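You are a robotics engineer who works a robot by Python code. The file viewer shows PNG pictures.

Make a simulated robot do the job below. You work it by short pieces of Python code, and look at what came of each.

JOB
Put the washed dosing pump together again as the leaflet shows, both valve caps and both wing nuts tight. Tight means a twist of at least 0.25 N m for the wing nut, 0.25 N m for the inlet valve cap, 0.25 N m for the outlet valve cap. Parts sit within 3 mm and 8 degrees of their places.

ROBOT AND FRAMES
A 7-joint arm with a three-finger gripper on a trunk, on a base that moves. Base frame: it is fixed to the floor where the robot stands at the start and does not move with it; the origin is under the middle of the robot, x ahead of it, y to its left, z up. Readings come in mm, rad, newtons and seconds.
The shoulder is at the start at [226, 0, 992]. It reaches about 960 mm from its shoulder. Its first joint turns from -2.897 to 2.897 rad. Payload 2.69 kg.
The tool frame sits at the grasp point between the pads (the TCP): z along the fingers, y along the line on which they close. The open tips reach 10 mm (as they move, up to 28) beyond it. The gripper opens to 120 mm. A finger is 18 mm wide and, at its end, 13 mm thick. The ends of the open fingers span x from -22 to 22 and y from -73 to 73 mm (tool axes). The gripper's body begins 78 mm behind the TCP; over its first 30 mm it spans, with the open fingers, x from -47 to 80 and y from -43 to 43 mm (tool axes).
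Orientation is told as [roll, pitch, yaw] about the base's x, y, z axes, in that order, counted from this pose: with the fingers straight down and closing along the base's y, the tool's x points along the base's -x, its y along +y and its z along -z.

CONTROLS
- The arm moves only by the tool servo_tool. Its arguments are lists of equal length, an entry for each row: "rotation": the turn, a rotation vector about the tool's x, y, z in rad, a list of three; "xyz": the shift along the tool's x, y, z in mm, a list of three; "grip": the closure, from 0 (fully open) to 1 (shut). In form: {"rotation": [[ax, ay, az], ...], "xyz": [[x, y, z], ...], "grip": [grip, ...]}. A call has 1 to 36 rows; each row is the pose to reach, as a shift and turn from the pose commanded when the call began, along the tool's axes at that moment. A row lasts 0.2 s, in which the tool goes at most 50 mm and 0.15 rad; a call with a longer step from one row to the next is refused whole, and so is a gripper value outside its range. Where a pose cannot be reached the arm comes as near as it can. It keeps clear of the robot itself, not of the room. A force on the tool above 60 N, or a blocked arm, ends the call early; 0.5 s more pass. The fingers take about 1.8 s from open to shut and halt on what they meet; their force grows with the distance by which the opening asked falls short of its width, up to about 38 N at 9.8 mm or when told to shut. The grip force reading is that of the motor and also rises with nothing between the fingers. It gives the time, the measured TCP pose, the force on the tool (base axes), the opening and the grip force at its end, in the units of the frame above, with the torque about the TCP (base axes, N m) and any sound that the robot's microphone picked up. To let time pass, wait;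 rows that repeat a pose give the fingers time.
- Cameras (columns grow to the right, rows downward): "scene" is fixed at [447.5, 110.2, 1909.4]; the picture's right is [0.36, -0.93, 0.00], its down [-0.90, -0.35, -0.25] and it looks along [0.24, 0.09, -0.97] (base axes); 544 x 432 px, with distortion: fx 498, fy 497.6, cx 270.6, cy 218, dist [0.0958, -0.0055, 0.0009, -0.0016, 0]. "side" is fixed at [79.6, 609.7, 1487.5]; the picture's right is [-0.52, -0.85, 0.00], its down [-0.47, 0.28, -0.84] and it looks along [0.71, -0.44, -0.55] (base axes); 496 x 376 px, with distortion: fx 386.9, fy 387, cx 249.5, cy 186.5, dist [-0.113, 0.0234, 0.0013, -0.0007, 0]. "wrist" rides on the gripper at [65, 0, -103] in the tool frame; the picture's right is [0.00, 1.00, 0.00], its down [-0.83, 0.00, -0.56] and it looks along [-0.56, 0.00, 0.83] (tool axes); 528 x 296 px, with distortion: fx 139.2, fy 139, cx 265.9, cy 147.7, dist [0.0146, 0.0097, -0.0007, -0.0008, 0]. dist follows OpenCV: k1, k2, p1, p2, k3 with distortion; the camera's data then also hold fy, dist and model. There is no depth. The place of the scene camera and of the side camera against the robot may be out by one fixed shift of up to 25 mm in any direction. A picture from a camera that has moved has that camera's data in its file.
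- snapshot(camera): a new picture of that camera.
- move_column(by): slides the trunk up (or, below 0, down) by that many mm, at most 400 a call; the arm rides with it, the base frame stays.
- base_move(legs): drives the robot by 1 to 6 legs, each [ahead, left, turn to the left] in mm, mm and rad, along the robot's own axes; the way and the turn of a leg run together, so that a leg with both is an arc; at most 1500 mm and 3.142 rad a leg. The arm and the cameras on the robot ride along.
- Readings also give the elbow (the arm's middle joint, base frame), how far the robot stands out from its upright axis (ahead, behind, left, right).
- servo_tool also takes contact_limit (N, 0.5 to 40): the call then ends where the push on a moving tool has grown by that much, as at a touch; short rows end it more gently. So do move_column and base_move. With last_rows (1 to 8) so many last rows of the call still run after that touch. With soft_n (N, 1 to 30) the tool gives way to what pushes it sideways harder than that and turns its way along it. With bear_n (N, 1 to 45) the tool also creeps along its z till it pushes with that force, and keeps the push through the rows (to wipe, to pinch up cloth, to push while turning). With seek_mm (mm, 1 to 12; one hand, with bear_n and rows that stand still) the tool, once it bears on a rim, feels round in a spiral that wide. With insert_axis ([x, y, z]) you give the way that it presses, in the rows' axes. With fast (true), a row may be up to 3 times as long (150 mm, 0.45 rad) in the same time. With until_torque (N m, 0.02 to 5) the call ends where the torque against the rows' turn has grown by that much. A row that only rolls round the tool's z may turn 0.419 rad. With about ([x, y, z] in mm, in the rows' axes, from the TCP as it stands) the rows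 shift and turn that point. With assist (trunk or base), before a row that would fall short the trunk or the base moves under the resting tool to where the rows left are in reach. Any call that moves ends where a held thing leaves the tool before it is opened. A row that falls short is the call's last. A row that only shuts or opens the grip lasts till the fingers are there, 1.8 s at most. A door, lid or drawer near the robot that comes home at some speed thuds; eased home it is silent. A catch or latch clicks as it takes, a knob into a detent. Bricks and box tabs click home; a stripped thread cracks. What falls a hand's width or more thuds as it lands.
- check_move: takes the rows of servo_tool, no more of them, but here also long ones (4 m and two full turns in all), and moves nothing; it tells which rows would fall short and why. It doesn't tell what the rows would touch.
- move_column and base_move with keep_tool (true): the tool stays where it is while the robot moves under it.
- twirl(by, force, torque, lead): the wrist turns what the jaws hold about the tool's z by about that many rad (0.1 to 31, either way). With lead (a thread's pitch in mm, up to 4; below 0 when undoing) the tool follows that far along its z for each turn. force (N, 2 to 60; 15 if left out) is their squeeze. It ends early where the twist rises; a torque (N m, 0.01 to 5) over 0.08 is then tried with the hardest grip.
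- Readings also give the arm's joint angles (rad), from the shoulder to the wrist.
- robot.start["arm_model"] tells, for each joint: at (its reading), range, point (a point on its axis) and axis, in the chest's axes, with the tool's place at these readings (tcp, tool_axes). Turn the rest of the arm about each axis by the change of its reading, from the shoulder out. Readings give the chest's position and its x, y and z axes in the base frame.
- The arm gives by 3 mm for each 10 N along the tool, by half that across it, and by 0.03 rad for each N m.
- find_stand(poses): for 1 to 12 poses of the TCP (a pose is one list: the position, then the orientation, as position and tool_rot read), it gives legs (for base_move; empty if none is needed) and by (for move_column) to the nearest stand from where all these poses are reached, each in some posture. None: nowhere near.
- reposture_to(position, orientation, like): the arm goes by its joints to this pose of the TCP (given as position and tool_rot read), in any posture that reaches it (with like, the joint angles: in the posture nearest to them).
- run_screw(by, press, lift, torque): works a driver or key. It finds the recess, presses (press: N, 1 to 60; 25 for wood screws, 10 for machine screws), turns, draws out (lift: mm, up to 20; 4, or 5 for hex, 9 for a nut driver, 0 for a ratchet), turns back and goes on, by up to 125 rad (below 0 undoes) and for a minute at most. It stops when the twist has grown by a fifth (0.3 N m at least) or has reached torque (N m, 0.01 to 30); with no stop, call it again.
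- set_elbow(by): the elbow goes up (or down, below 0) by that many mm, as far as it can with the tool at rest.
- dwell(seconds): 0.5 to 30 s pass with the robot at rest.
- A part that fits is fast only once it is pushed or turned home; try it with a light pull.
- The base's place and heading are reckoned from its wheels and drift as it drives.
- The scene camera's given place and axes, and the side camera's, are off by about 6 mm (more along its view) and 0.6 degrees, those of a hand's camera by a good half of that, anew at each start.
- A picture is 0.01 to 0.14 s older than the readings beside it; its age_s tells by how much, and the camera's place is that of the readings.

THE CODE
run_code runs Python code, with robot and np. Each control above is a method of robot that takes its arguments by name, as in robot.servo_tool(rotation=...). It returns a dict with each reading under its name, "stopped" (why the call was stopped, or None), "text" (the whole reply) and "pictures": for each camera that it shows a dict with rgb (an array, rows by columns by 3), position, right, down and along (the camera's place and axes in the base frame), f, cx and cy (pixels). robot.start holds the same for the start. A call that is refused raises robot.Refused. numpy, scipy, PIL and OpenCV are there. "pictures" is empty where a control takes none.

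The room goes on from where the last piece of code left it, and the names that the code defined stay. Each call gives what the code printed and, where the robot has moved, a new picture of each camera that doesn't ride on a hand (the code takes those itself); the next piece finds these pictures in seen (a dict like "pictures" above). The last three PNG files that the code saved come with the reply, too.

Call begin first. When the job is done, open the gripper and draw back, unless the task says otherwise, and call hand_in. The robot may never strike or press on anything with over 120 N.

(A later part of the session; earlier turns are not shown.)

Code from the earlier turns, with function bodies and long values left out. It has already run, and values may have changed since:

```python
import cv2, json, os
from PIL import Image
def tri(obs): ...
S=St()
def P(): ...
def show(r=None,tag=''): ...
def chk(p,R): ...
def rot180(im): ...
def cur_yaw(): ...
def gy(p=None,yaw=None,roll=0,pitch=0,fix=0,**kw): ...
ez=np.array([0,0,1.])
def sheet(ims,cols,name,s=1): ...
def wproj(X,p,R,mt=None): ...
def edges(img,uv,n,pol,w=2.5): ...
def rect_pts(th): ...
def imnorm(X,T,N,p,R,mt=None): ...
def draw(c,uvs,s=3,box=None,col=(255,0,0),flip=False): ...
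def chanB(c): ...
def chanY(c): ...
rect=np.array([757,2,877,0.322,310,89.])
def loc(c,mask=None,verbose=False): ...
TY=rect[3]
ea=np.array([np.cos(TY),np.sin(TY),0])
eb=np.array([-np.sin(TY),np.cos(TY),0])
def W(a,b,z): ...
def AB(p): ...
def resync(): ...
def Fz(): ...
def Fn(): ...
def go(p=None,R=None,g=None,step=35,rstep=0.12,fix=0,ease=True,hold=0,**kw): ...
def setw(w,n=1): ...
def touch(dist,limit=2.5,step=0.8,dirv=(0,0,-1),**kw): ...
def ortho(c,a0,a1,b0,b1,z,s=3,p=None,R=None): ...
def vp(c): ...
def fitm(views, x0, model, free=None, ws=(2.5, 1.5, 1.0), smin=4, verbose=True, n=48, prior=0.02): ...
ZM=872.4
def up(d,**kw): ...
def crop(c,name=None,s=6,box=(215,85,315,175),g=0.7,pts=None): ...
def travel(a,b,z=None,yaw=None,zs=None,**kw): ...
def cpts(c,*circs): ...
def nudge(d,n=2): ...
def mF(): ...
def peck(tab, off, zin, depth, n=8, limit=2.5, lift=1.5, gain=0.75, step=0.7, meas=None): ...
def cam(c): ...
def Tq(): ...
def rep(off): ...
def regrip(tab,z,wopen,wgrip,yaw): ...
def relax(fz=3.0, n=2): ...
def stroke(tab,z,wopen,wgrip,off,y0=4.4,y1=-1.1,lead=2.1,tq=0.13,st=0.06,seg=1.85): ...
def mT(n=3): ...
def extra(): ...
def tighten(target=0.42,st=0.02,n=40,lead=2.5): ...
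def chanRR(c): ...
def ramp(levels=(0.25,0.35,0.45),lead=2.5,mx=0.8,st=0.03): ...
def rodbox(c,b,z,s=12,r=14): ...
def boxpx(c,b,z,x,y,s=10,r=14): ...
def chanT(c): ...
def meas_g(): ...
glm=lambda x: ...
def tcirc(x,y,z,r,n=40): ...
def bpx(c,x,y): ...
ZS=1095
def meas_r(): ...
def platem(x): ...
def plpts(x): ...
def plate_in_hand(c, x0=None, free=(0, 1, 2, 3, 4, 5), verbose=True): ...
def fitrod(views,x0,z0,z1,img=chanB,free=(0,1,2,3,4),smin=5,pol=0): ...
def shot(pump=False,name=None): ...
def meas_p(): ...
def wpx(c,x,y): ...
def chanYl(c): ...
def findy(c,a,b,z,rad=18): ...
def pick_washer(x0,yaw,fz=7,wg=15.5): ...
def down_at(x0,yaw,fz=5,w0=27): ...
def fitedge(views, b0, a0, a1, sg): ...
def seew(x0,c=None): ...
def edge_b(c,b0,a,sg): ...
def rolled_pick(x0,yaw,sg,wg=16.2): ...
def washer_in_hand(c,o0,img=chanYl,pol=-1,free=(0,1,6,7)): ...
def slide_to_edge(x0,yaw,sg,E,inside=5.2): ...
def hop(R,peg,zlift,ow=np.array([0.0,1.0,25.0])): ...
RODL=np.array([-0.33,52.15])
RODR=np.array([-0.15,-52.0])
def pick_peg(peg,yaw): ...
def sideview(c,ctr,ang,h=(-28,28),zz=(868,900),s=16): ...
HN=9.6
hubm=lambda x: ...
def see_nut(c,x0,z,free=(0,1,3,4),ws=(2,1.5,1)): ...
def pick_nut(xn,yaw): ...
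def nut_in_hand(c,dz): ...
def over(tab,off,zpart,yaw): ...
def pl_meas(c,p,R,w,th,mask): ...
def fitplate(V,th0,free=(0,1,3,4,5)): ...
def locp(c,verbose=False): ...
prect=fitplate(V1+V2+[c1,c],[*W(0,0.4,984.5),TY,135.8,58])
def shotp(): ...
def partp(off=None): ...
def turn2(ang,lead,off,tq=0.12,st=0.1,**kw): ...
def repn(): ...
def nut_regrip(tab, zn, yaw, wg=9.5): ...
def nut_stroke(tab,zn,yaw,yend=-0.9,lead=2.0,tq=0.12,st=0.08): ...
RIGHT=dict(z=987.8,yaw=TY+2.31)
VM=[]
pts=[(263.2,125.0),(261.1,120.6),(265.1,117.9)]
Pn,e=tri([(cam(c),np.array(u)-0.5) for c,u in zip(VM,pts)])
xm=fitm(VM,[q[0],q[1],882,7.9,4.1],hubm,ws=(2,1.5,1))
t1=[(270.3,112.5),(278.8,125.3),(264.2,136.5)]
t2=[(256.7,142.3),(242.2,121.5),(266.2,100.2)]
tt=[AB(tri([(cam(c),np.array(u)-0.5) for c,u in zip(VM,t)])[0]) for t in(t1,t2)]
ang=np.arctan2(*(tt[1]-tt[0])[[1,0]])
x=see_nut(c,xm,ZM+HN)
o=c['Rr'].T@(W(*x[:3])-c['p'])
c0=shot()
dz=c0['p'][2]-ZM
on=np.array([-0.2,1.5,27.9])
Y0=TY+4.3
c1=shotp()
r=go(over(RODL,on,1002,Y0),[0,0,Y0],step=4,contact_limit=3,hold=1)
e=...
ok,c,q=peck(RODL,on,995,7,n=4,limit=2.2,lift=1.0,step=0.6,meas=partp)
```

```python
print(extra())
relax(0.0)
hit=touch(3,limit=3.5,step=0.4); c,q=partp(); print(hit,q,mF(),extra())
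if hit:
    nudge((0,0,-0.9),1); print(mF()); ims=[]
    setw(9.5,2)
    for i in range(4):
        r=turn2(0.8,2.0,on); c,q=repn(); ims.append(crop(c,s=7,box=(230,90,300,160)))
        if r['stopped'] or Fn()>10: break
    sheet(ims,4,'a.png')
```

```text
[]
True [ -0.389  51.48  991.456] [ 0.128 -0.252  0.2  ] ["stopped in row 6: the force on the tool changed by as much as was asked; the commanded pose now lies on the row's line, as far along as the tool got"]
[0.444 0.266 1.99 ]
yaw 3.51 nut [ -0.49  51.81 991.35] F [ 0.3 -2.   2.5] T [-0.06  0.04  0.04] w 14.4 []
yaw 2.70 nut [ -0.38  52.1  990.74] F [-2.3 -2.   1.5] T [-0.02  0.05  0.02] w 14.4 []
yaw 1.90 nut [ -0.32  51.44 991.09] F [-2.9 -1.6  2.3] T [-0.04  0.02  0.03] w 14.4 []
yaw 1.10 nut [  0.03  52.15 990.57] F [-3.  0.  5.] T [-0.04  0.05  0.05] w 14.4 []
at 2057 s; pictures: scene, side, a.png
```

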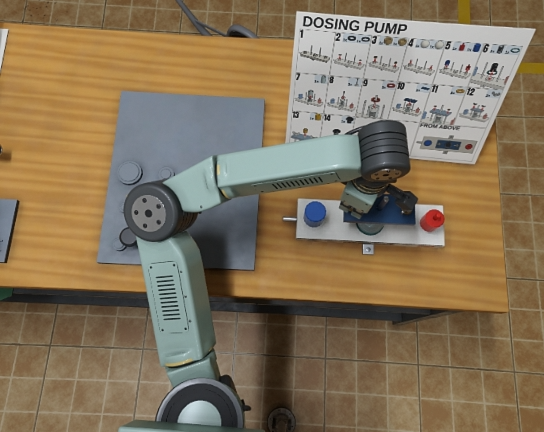

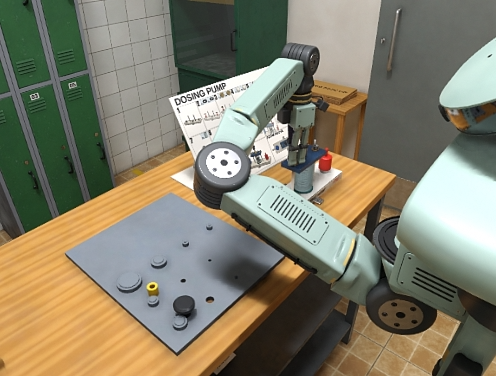

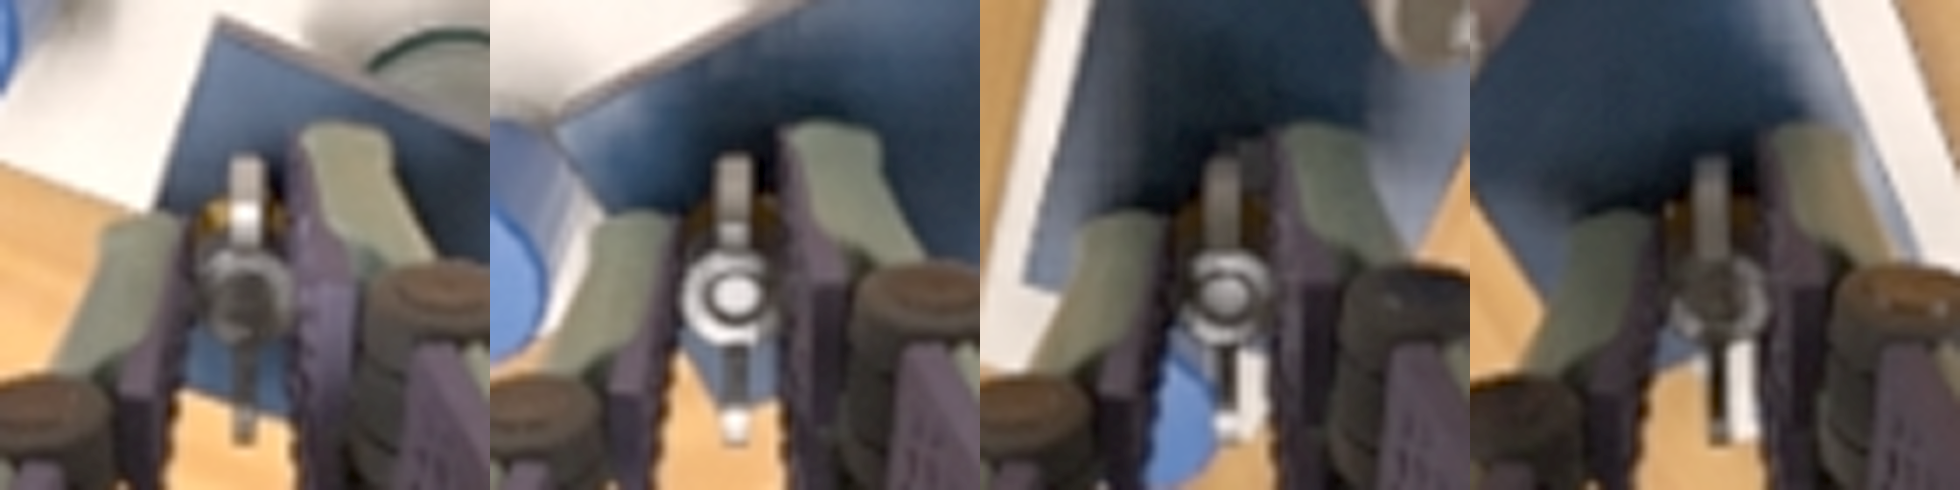

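```python
relax(2.0)
for i in range(2):
    r=turn2(1.0,2.0,on); c,q=repn()
    if r['stopped'] or Fn()>10: break
    relax(2.0)
ims=[crop(c,s=7,box=(230,85,300,160))]
if not r['stopped']:
    relax(0.0); setw(25,2); resync(); up(23,step=5); c2=shotp(); ims.append(crop(c2,s=7,box=(230,85,300,160)))
    zn=990.0
    stop,q,cs_=nut_stroke(RODL,zn,TY-0.9+np.pi+0.08); print(stop,q)
    ims+=[crop(c,s=7,box=(230,85,300,160)) for c in cs_]
sheet(ims,4,'a.png'); show()
```

```text
yaw 0.10 nut [  0.09  52.19 990.25] F [-0.3  2.5  3.3] T [ 0.04 -0.01  0.03] w 14.4 []
yaw -0.89 nut [  0.15  52.55 990.01] F [0.5 1.4 2.9] T [0.01 0.07 0.04] w 14.4 []
  regrip F [-0.3 -0.  -0.2] w 14.3 gf 17.0
yaw 1.22 nut [ -0.29  51.67 990.4 ] F [-3.3 -0.4 -0.8] T [-0.01  0.04  0.02] w 14.3 []
yaw 0.12 nut [ -0.05  51.87 989.87] F [-4.1  1.7 -1.5] T [-0.01  0.09  0.02] w 14.3 []
yaw -0.90 nut [  0.58  52.09 988.48] F [1.3 2.  3. ] T [ 0.05 -0.03  0.05] w 14.3 []
False [  0.58   52.094 988.483]
 t 2103.3 p [739.1, 47.7, 1041.0] rot [-0.002, -0.003, -0.59] F [0.0, 0.1, -0.4] T [-0.01, 0.0, 0.0] w 24.8 gf 0.0 stop None
   | joints allow a turn about the tool's z of: [0.349, -5.585]
at 2103 s; pictures: scene, side, a.png
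```

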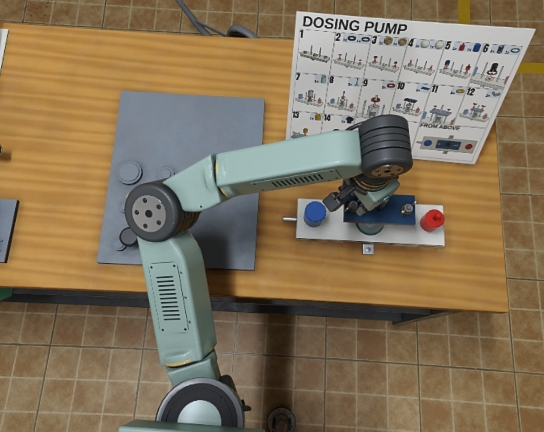

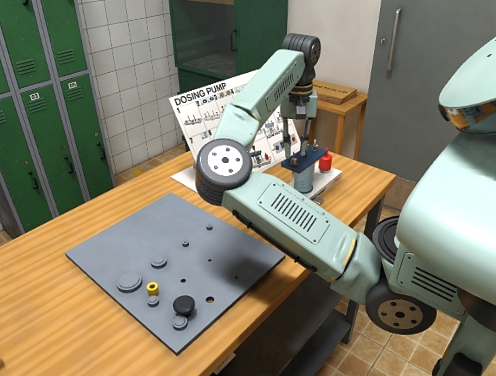

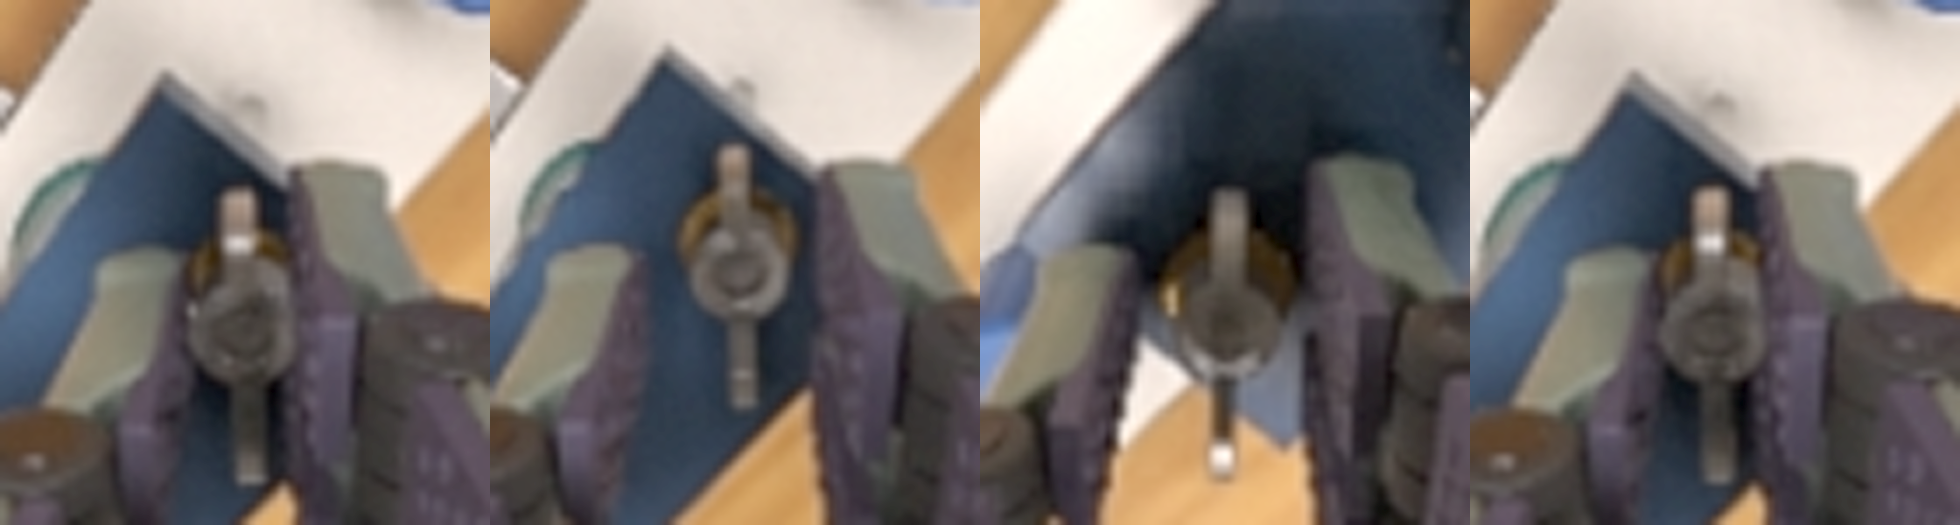

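```python
ims=[]; zn=989.0
for k in range(3):
    stop,q,cs_=nut_stroke(RODL,zn,TY-0.9+np.pi+0.06,tq=0.11,st=0.06); print(k,stop,q); zn=max(zn-0.9,987.4)
    ims+=[crop(c,s=7,box=(230,85,300,160)) for c in cs_]
    if stop: break
sheet(ims,3,'a.png'); show()
```

```text
regrip F [0.5 0.3 0.1] w 14.3 gf 16.2
yaw 1.21 nut [ -0.09  51.97 988.94] F [-4.7 -0.2  2.2] T [-0.    0.03  0.04] w 14.3 []
yaw 0.10 nut [ -0.41  52.17 988.82] F [2.  2.9 1.2] T [ 0.05 -0.03  0.02] w 14.3 []
yaw -0.89 nut [  0.49  52.49 988.13] F [ 3.1 -0.2  2.5] T [-0.04 -0.05  0.01] w 14.3 []
0 False [  0.488  52.486 988.128]
  regrip F [-0.2 -0.1 -0.3] w 14.2 gf 16.4
yaw 1.20 nut [ -0.14  51.61 988.35] F [-3.2 -1.3  2.1] T [-0.02  0.08  0.06] w 14.2 []
yaw 0.10 nut [ -0.56  52.2  987.98] F [-0.6  2.7  2.9] T [ 0.11 -0.01  0.02] w 14.2 []
yaw -0.90 nut [  0.98  52.61 986.82] F [-1.3  3.6  2.1] T [0.05 0.03 0.03] w 14.2 []
1 False [  0.982  52.612 986.819]
  regrip F [-0.   0.1  0.1] w 14.6 gf 16.4
yaw 1.21 nut [ -0.26  51.45 987.57] F [-4.6  2.4 -0.2] T [0.01 0.06 0.07] w 14.6 []
yaw 0.10 nut [ -0.58  52.16 987.11] F [-2.3  1.1  2.5] T [0.01 0.04 0.01] w 14.6 []
yaw -0.90 nut [  0.1   52.02 986.55] F [1.8 2.4 0.5] T [ 0.12 -0.07  0.06] w 14.6 []
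2 False [  0.096  52.021 986.547]
 t 2211.0 p [740.1, 48.5, 1037.2] rot [-0.003, 0.0, -0.591] F [-0.1, -0.1, -0.7] T [0.02, -0.04, 0.02] w 24.6 gf 0.1 stop None
   | joints allow a turn about the tool's z of: [0.349, -5.585]
at 2211 s; pictures: scene, side, a.png
```

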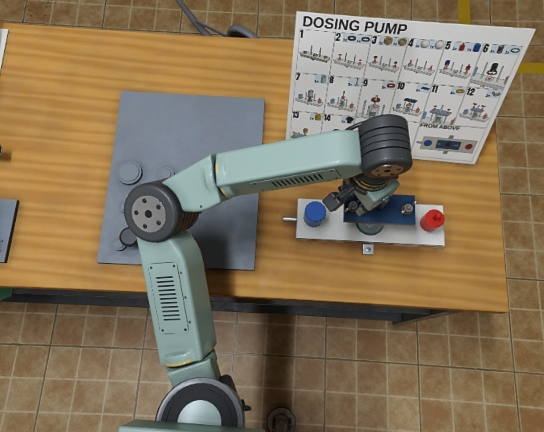

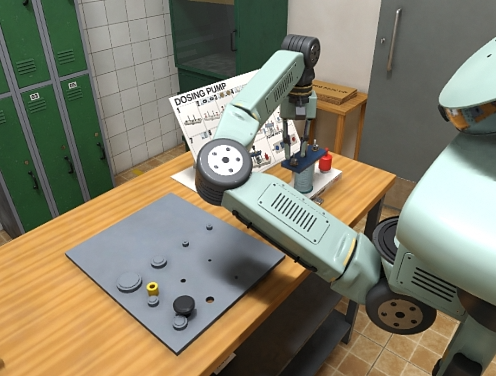

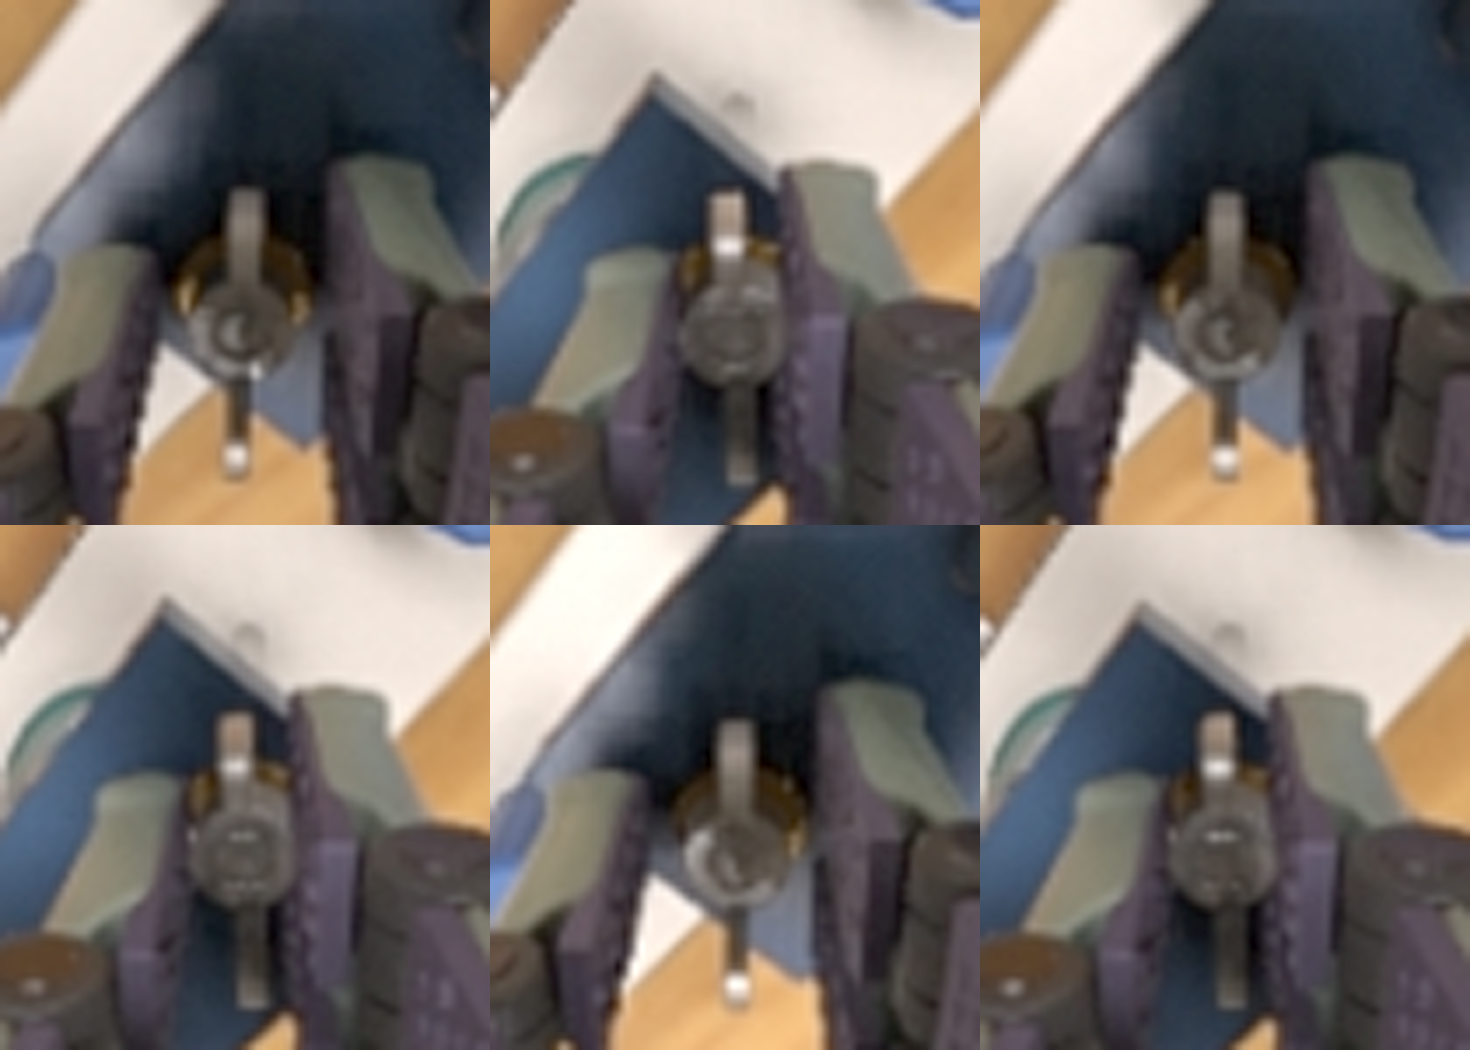

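```python
ims=[]; zn=987.3
for k in range(2):
    stop,q,cs_=nut_stroke(RODL,zn,TY-0.9+np.pi+0.06,tq=0.11,st=0.06); print(k,stop,q)
    ims+=[crop(c,s=7,box=(230,85,300,160)) for c in cs_]
    if stop: break
sheet(ims,4,'a.png'); show()
```

```text
regrip F [0.7 0.7 0. ] w 14.5 gf 16.2
yaw 1.20 nut [ -0.36  51.95 987.27] F [-3.2 -0.1  3.3] T [0.   0.07 0.  ] w 14.5 []
yaw 0.11 nut [ -0.33  52.17 986.77] F [-0.8  2.4  1.8] T [0.02 0.03 0.07] w 14.5 []
yaw -0.91 nut [  0.4   51.46 985.52] F [-0.8  3.   2.8] T [ 0.07 -0.01  0.06] w 14.5 []
0 False [  0.4    51.464 985.525]
  regrip F [-1.4 -1.4 -0.1] w 14.7 gf 16.1
yaw 1.20 nut [ -0.1   51.9  987.13] F [-3.4 -0.4  0. ] T [-0.01  0.03  0.07] w 14.7 []
yaw 0.10 nut [  0.1   51.99 986.67] F [0.  3.6 2.6] T [0.09 0.01 0.04] w 14.7 []
yaw -0.89 nut [  0.11  52.44 986.39] F [2.  0.3 2.4] T [ 0.   -0.13  0.01] w 14.7 []
1 False [  0.107  52.435 986.387]
 t 2278.7 p [738.7, 48.2, 1037.6] rot [-0.003, -0.002, -0.585] F [0.2, -0.5, -0.3] T [0.0, 0.0, -0.01] w 24.9 gf 0.1 stop None
   | joints allow a turn about the tool's z of: [0.349, -5.585]
at 2279 s; pictures: scene, side, a.png
```

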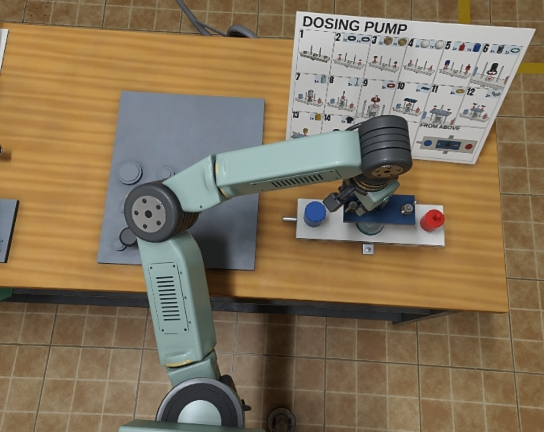

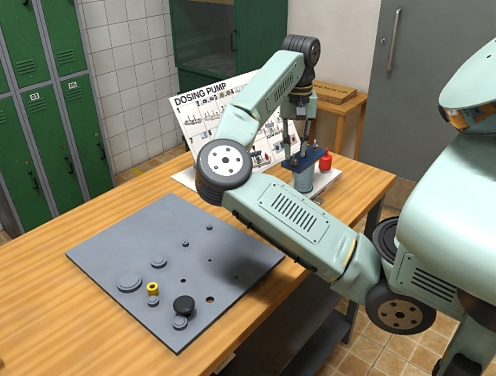

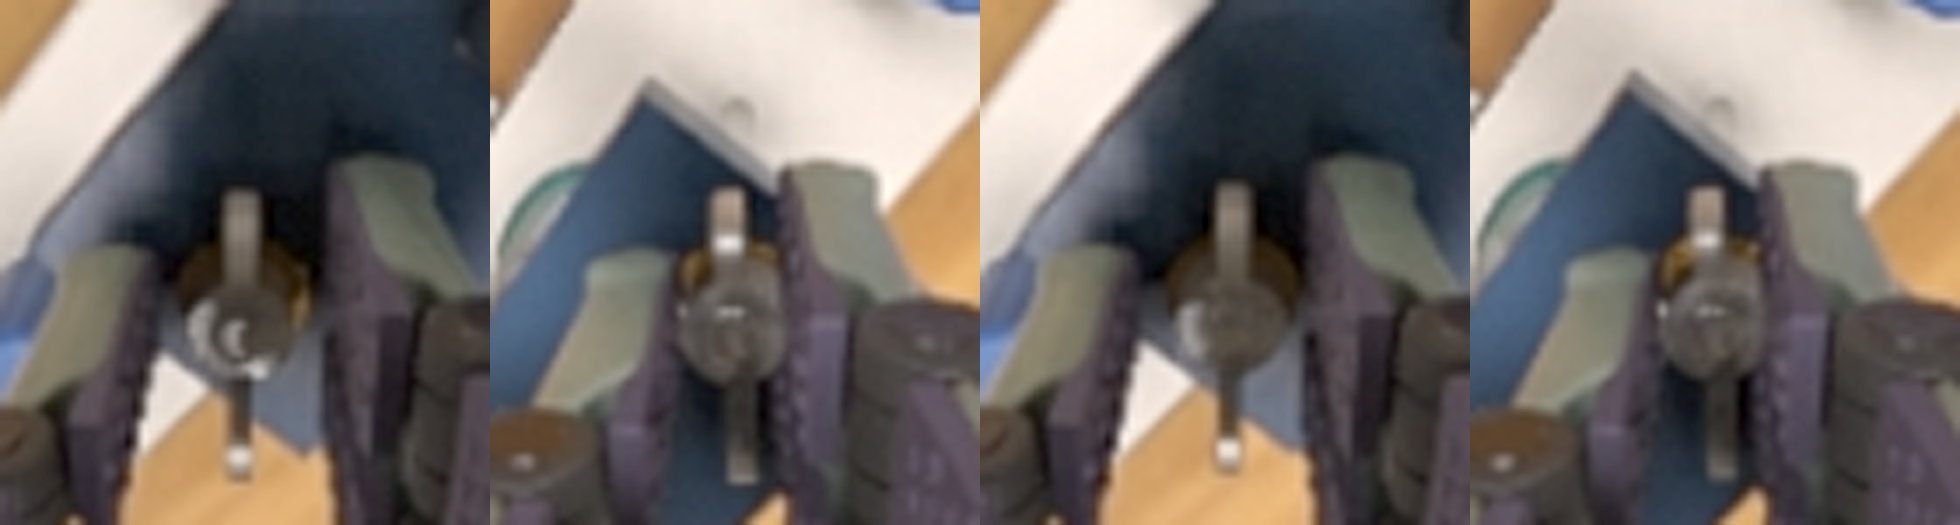

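```python
LEFT=dict(yaw=TY+2.30)
travel(-70,0,None,TY)
setw(110)
print(chk(W(-70,0,1060),[0,-0.9,TY]),chk(W(-55,0,1012),[0,-0.9,TY]))
def sideshot():
    r=gy(W(-70,0,1060),TY,pitch=-0.9); assert not r['stopped']
    r=go(W(-55,0,1012),[0,-0.9,TY],step=8,contact_limit=4,hold=1); print(r['stopped'])
    c=shot()
    go(W(-70,0,1060),[0,-0.9,TY],step=12); gy(W(-70,0,ZS),TY)
    return c
cs=sideshot()
Image.fromarray(sideview(cs,(0,0),np.pi/2,h=(-80,80),zz=(965,1020),s=12)[:,:]).save('a.png')
Image.fromarray(rot180(cv2.resize(cs['rgb'],None,fx=2.5,fy=2.5,interpolation=cv2.INTER_CUBIC))).save('b.png')
```

```text
every row is in reach every row is in reach
None
at 2294 s; pictures: scene, side, a.png, b.png
```

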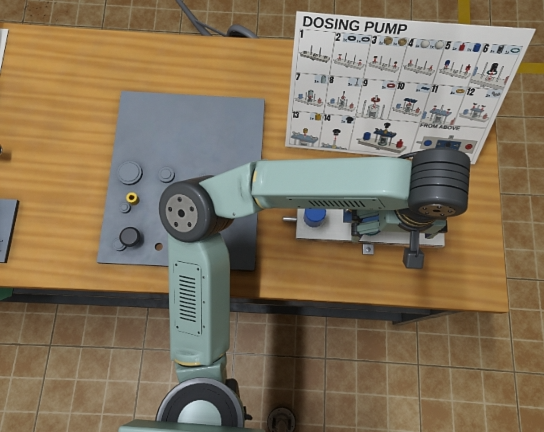

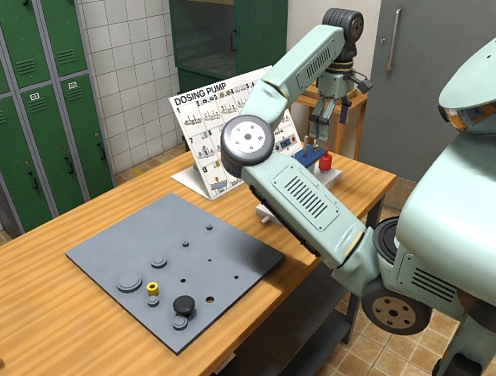

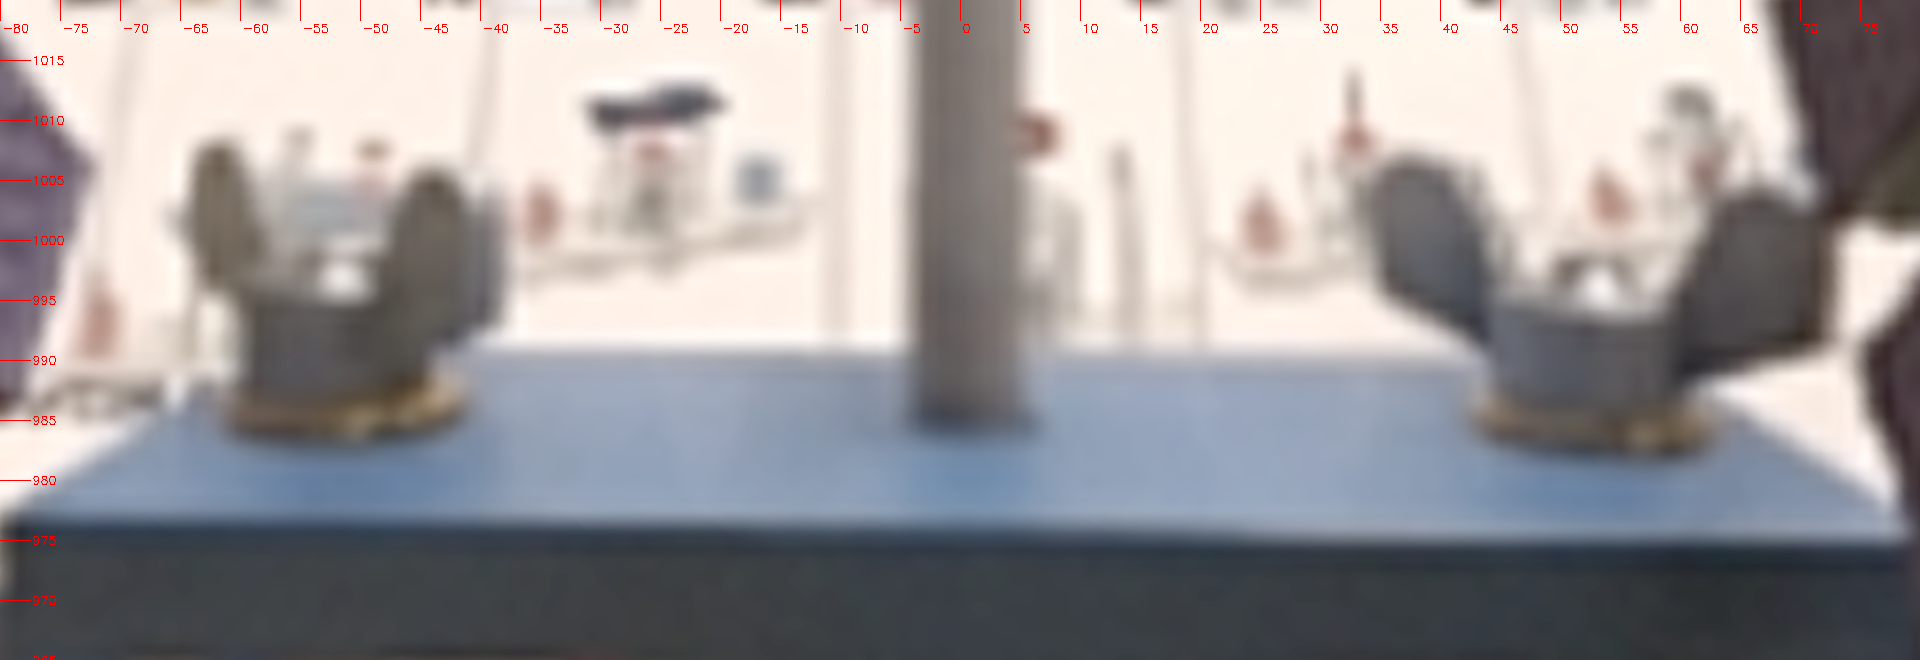

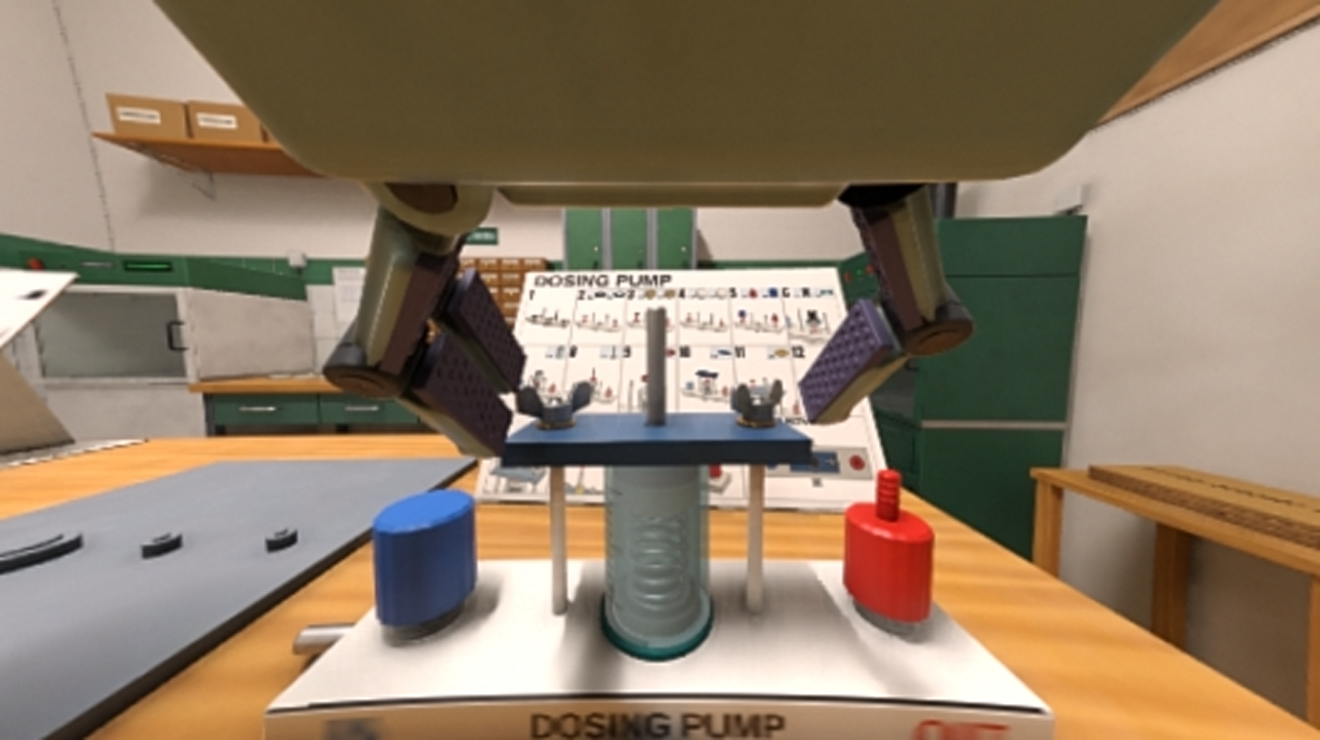

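```python
def edge_z(c,a,bs,z0,img,pol,w=3):
    # height at which a line along b at depth a fits an image edge
    p,R=vp(c); X=np.array([W(a,b,z0) for b in bs]); uv,n=imnorm(X,np.tile(eb,(len(bs),1)),np.tile(ez,(len(bs),1)),p,R)
    m_,s=edges(img(c),uv,n,pol,w); k=((wproj(X+ez,p,R)-uv)*n).sum(1); z=z0+((m_-uv)*n).sum(1)/k; ok=s>6
    co=np.polyfit(np.array(bs)[ok],z[ok],1); print('a',a,'slope %.4f z %.2f'%tuple(co),'n',ok.sum(),'sd',np.std(z[ok]-np.polyval(co,np.array(bs)[ok])).round(2)); return co
def tilts(cs):
    edge_z(cs,-29,np.linspace(-58,58,30),984.5,chanY,1)
    edge_z(cs,29,np.r_[np.linspace(-40,-12,10),np.linspace(12,40,10)],984.5,chanY,1)
    edge_z(cs,44,np.r_[np.linspace(-110,-75,10),np.linspace(35,55,5),np.linspace(75,110,10)],884.4,chanB,-1)
    edge_z(cs,-44,np.linspace(-110,110,40),884.4,chanY,1,w=4)
tilts(cs)
p,R=vp(cs); Image.fromarray(draw(cs,[wproj(rect_pts(prect)[0],p,R),wproj(rect_pts(rect)[0],p,R)],4,(100,0,430,170),flip=True)).save('a.png')
```

```text
a -29 slope -0.0161 z 984.36 n 30 sd 0.17
a 29 slope -0.0066 z 984.90 n 20 sd 0.04
a 44 slope -0.0032 z 883.49 n 25 sd 0.23
a -44 slope -0.0017 z 884.16 n 40 sd 0.09
at 2294 s; pictures: a.png
```

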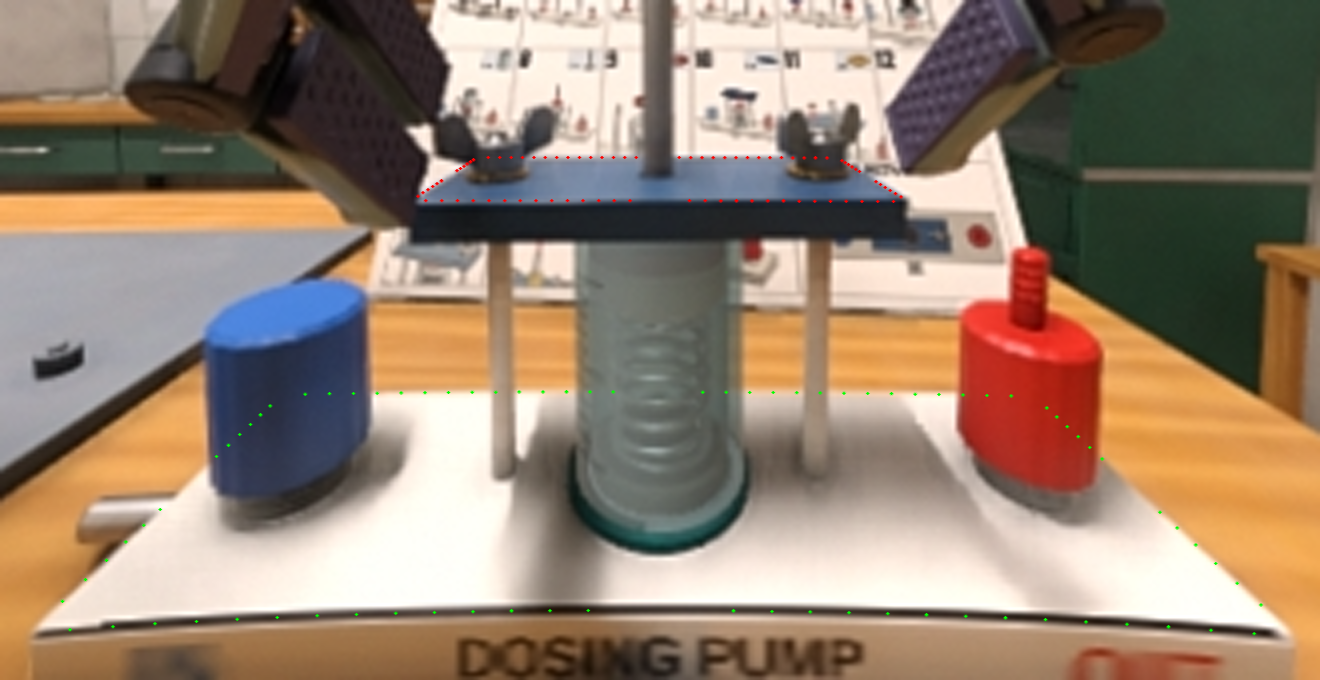

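```python
setw(25)
travel(RODR[0],RODR[1],None,RIGHT['yaw']); show()
ims=[]; zn=987.8
r=go(over(RODR,np.array([0.2,1.4,28.7]),zn+25,RIGHT['yaw']),[0,0,RIGHT['yaw']],step=10,contact_limit=4); assert not r['stopped']
c=shotp(); crop(c,'a.png',s=9,box=(230,85,300,160)); show()
```

```text
t 2302.0 p [771.3, -50.5, 1094.4] rot [0.002, 0.006, 2.624] F [0.4, 0.5, -0.1] T [0.01, -0.01, 0.02] w 24.4 gf 0.0 stop None
   | joints allow a turn about the tool's z of: [3.491, -2.443]
 t 2304.7 p [772.9, -49.6, 1042.2] rot [-0.005, -0.001, 2.62] F [-0.9, -0.6, -1.2] T [0.0, 0.0, 0.0] w 24.4 gf 0.0 stop None
   | joints allow a turn about the tool's z of: [3.665, -2.443]
at 2305 s; pictures: scene, side, a.png
```

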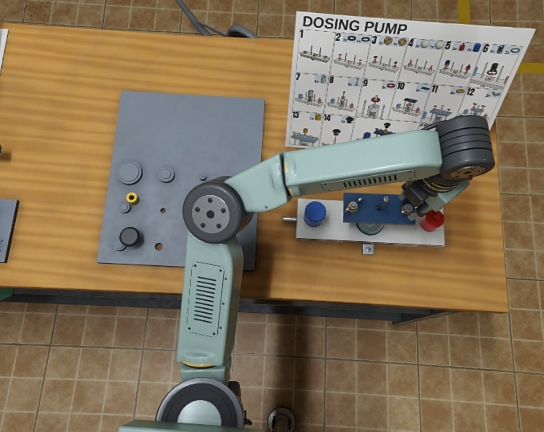

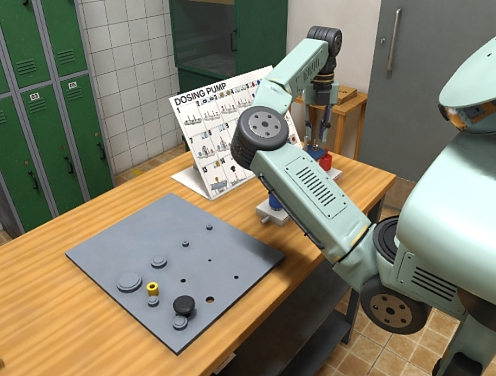

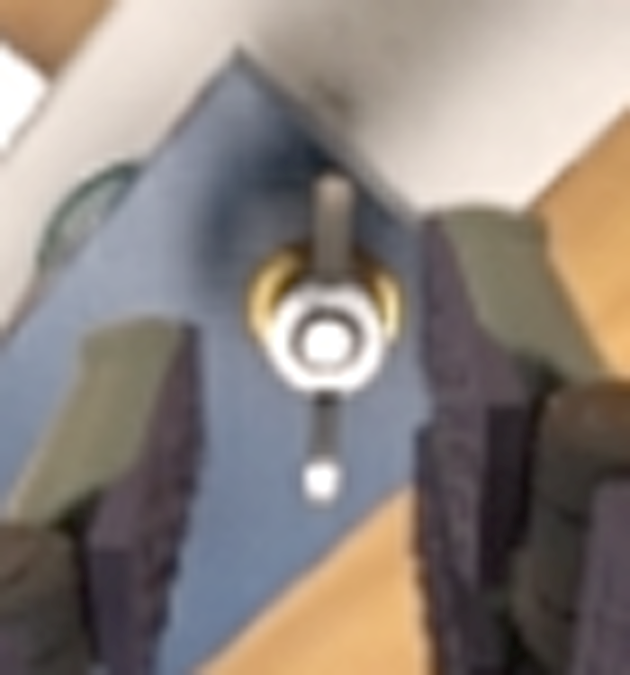

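```python
ims=[]; zn=987.9
for k in range(2):
    stop,q,cs_=nut_stroke(RODR,zn,TY+2.29,tq=0.11,st=0.05); print(k,stop,q); zn=987.3
    ims+=[crop(c,s=7,box=(230,85,300,160)) for c in cs_]
    if stop: break
sheet(ims,4,'a.png'); show()
```

```text
regrip F [-1.5 -1.5  0. ] w 14.5 gf 17.6
yaw 1.19 nut [ -0.43 -52.59 988.43] F [ 1.2 -0.1  2.4] T [-0.01  0.01  0.04] w 14.5 []
yaw 0.09 nut [ -1.02 -52.28 987.65] F [ 0.2 -0.7  4. ] T [-0.02 -0.    0.04] w 14.5 []
yaw -0.90 nut [  0.14 -51.85 986.87] F [ 3.4 -1.   4.8] T [-0.03 -0.09  0.04] w 14.5 []
0 False [  0.137 -51.854 986.867]
  regrip F [-1.7 -1.3 -0.1] w 14.4 gf 16.6
yaw 1.19 nut [ -0.73 -51.82 987.85] F [-0.4  0.9  1.4] T [-0.01  0.    0.04] w 14.4 []
yaw 0.09 nut [ -0.42 -52.01 987.09] F [-0.5  4.4  0.4] T [0.04 0.01 0.05] w 14.4 []
yaw -0.89 nut [ -0.79 -51.62 986.9 ] F [ 0.5 -0.6  3.3] T [0.05 0.02 0.05] w 14.9 []
1 False [ -0.79  -51.618 986.898]
 t 2372.4 p [771.1, -51.4, 1037.7] rot [-0.001, -0.002, -0.586] F [-0.4, -0.4, -0.4] T [0.0, 0.01, 0.0] w 24.9 gf 0.0 stop None
   | joints allow a turn about the tool's z of: [0.349, -5.585]
at 2372 s; pictures: scene, side, a.png
```

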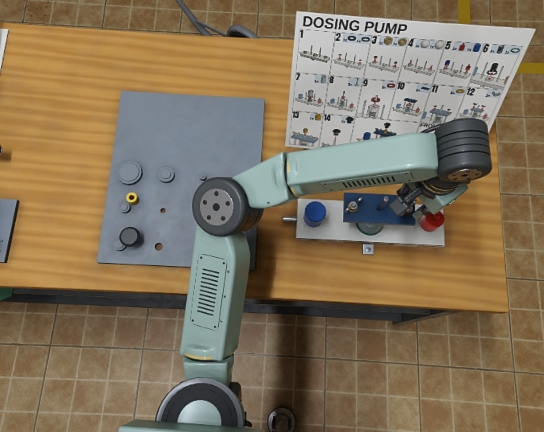

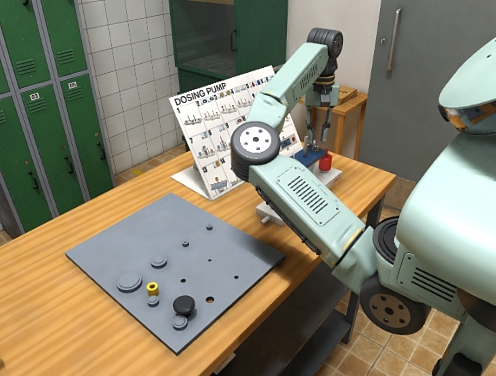

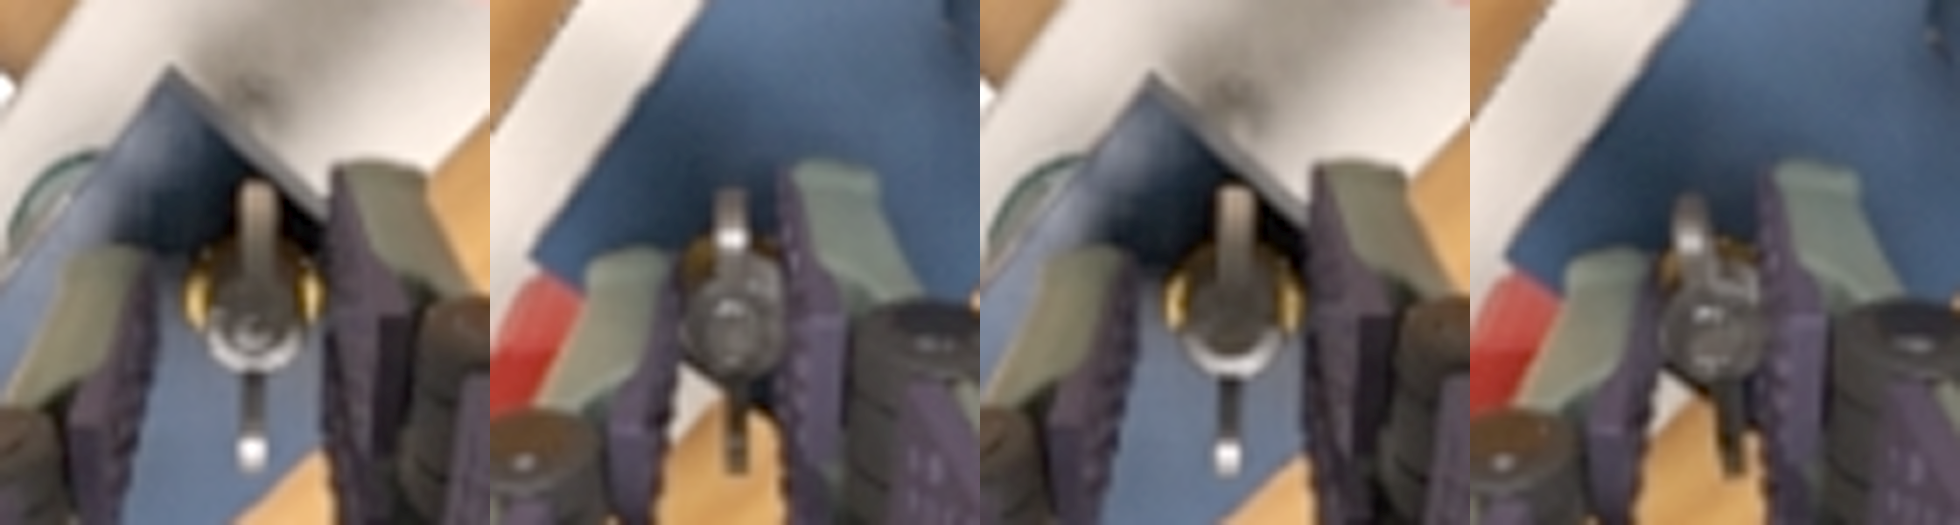

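```python
def wing_lag(c,zn):
    # angle of the wings against the tool's x axis, from a top view
    p,R=vp(c); q=AB(p+R@np.array([0,1.4,0]))
    return ortho(c,q[0]-30,q[0]+30,q[1]-30,q[1]+30,zn+17,s=8)
c1,off=nut_regrip(RODR,987.0,TY+2.46,wg=9.5); relax(1.0); setw(4,2); relax(1.0); print(S.r['gripper_force'],S.r['gripper_width'],mT())
on[:]=off; ims=[crop(c1,s=7,box=(230,85,300,160))]
for i in range(6):
    y0=cur_yaw(); r=turn2(0.4,1.5,on,tq=0.14,st=0.025); stop=r['stopped']; c,q=repn(); ims.append(crop(c,s=7,box=(230,85,300,160)))
    if stop or Fn()>12: break
    if np.linalg.norm(S.r['wrist_force'][:2])>3.5 or abs(Fz()-1)>3: relax(1.0)
print(mT())
sheet(ims,4,'a.png')
```

```text
regrip F [-1.1 -1.4 -0. ] w 14.6 gf 15.4
37.7 14.6 -0.03333333333333333
yaw 2.07 nut [ -1.13 -52.45 987.3 ] F [ 0.1 -1.3  3.4] T [-0.   -0.01  0.05] w 14.7 []
yaw 1.67 nut [  0.25 -51.91 987.64] F [ 0.9 -0.4  3. ] T [-0.01 -0.02  0.11] w 14.7 []
yaw 1.27 nut [ -0.55 -51.65 987.49] F [-2.9  1.1  2.1] T [0.13 0.06 0.09] w 14.7 []
yaw 0.92 nut [  0.1  -52.01 986.94] F [0.8 0.5 1.5] T [-0.02 -0.   -0.01] w 13.8 ['stopped in row 16: the torque grew by the amount asked; the commanded pose is now the measured one']
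-0.03
at 2408 s; pictures: scene, side, a.png
```

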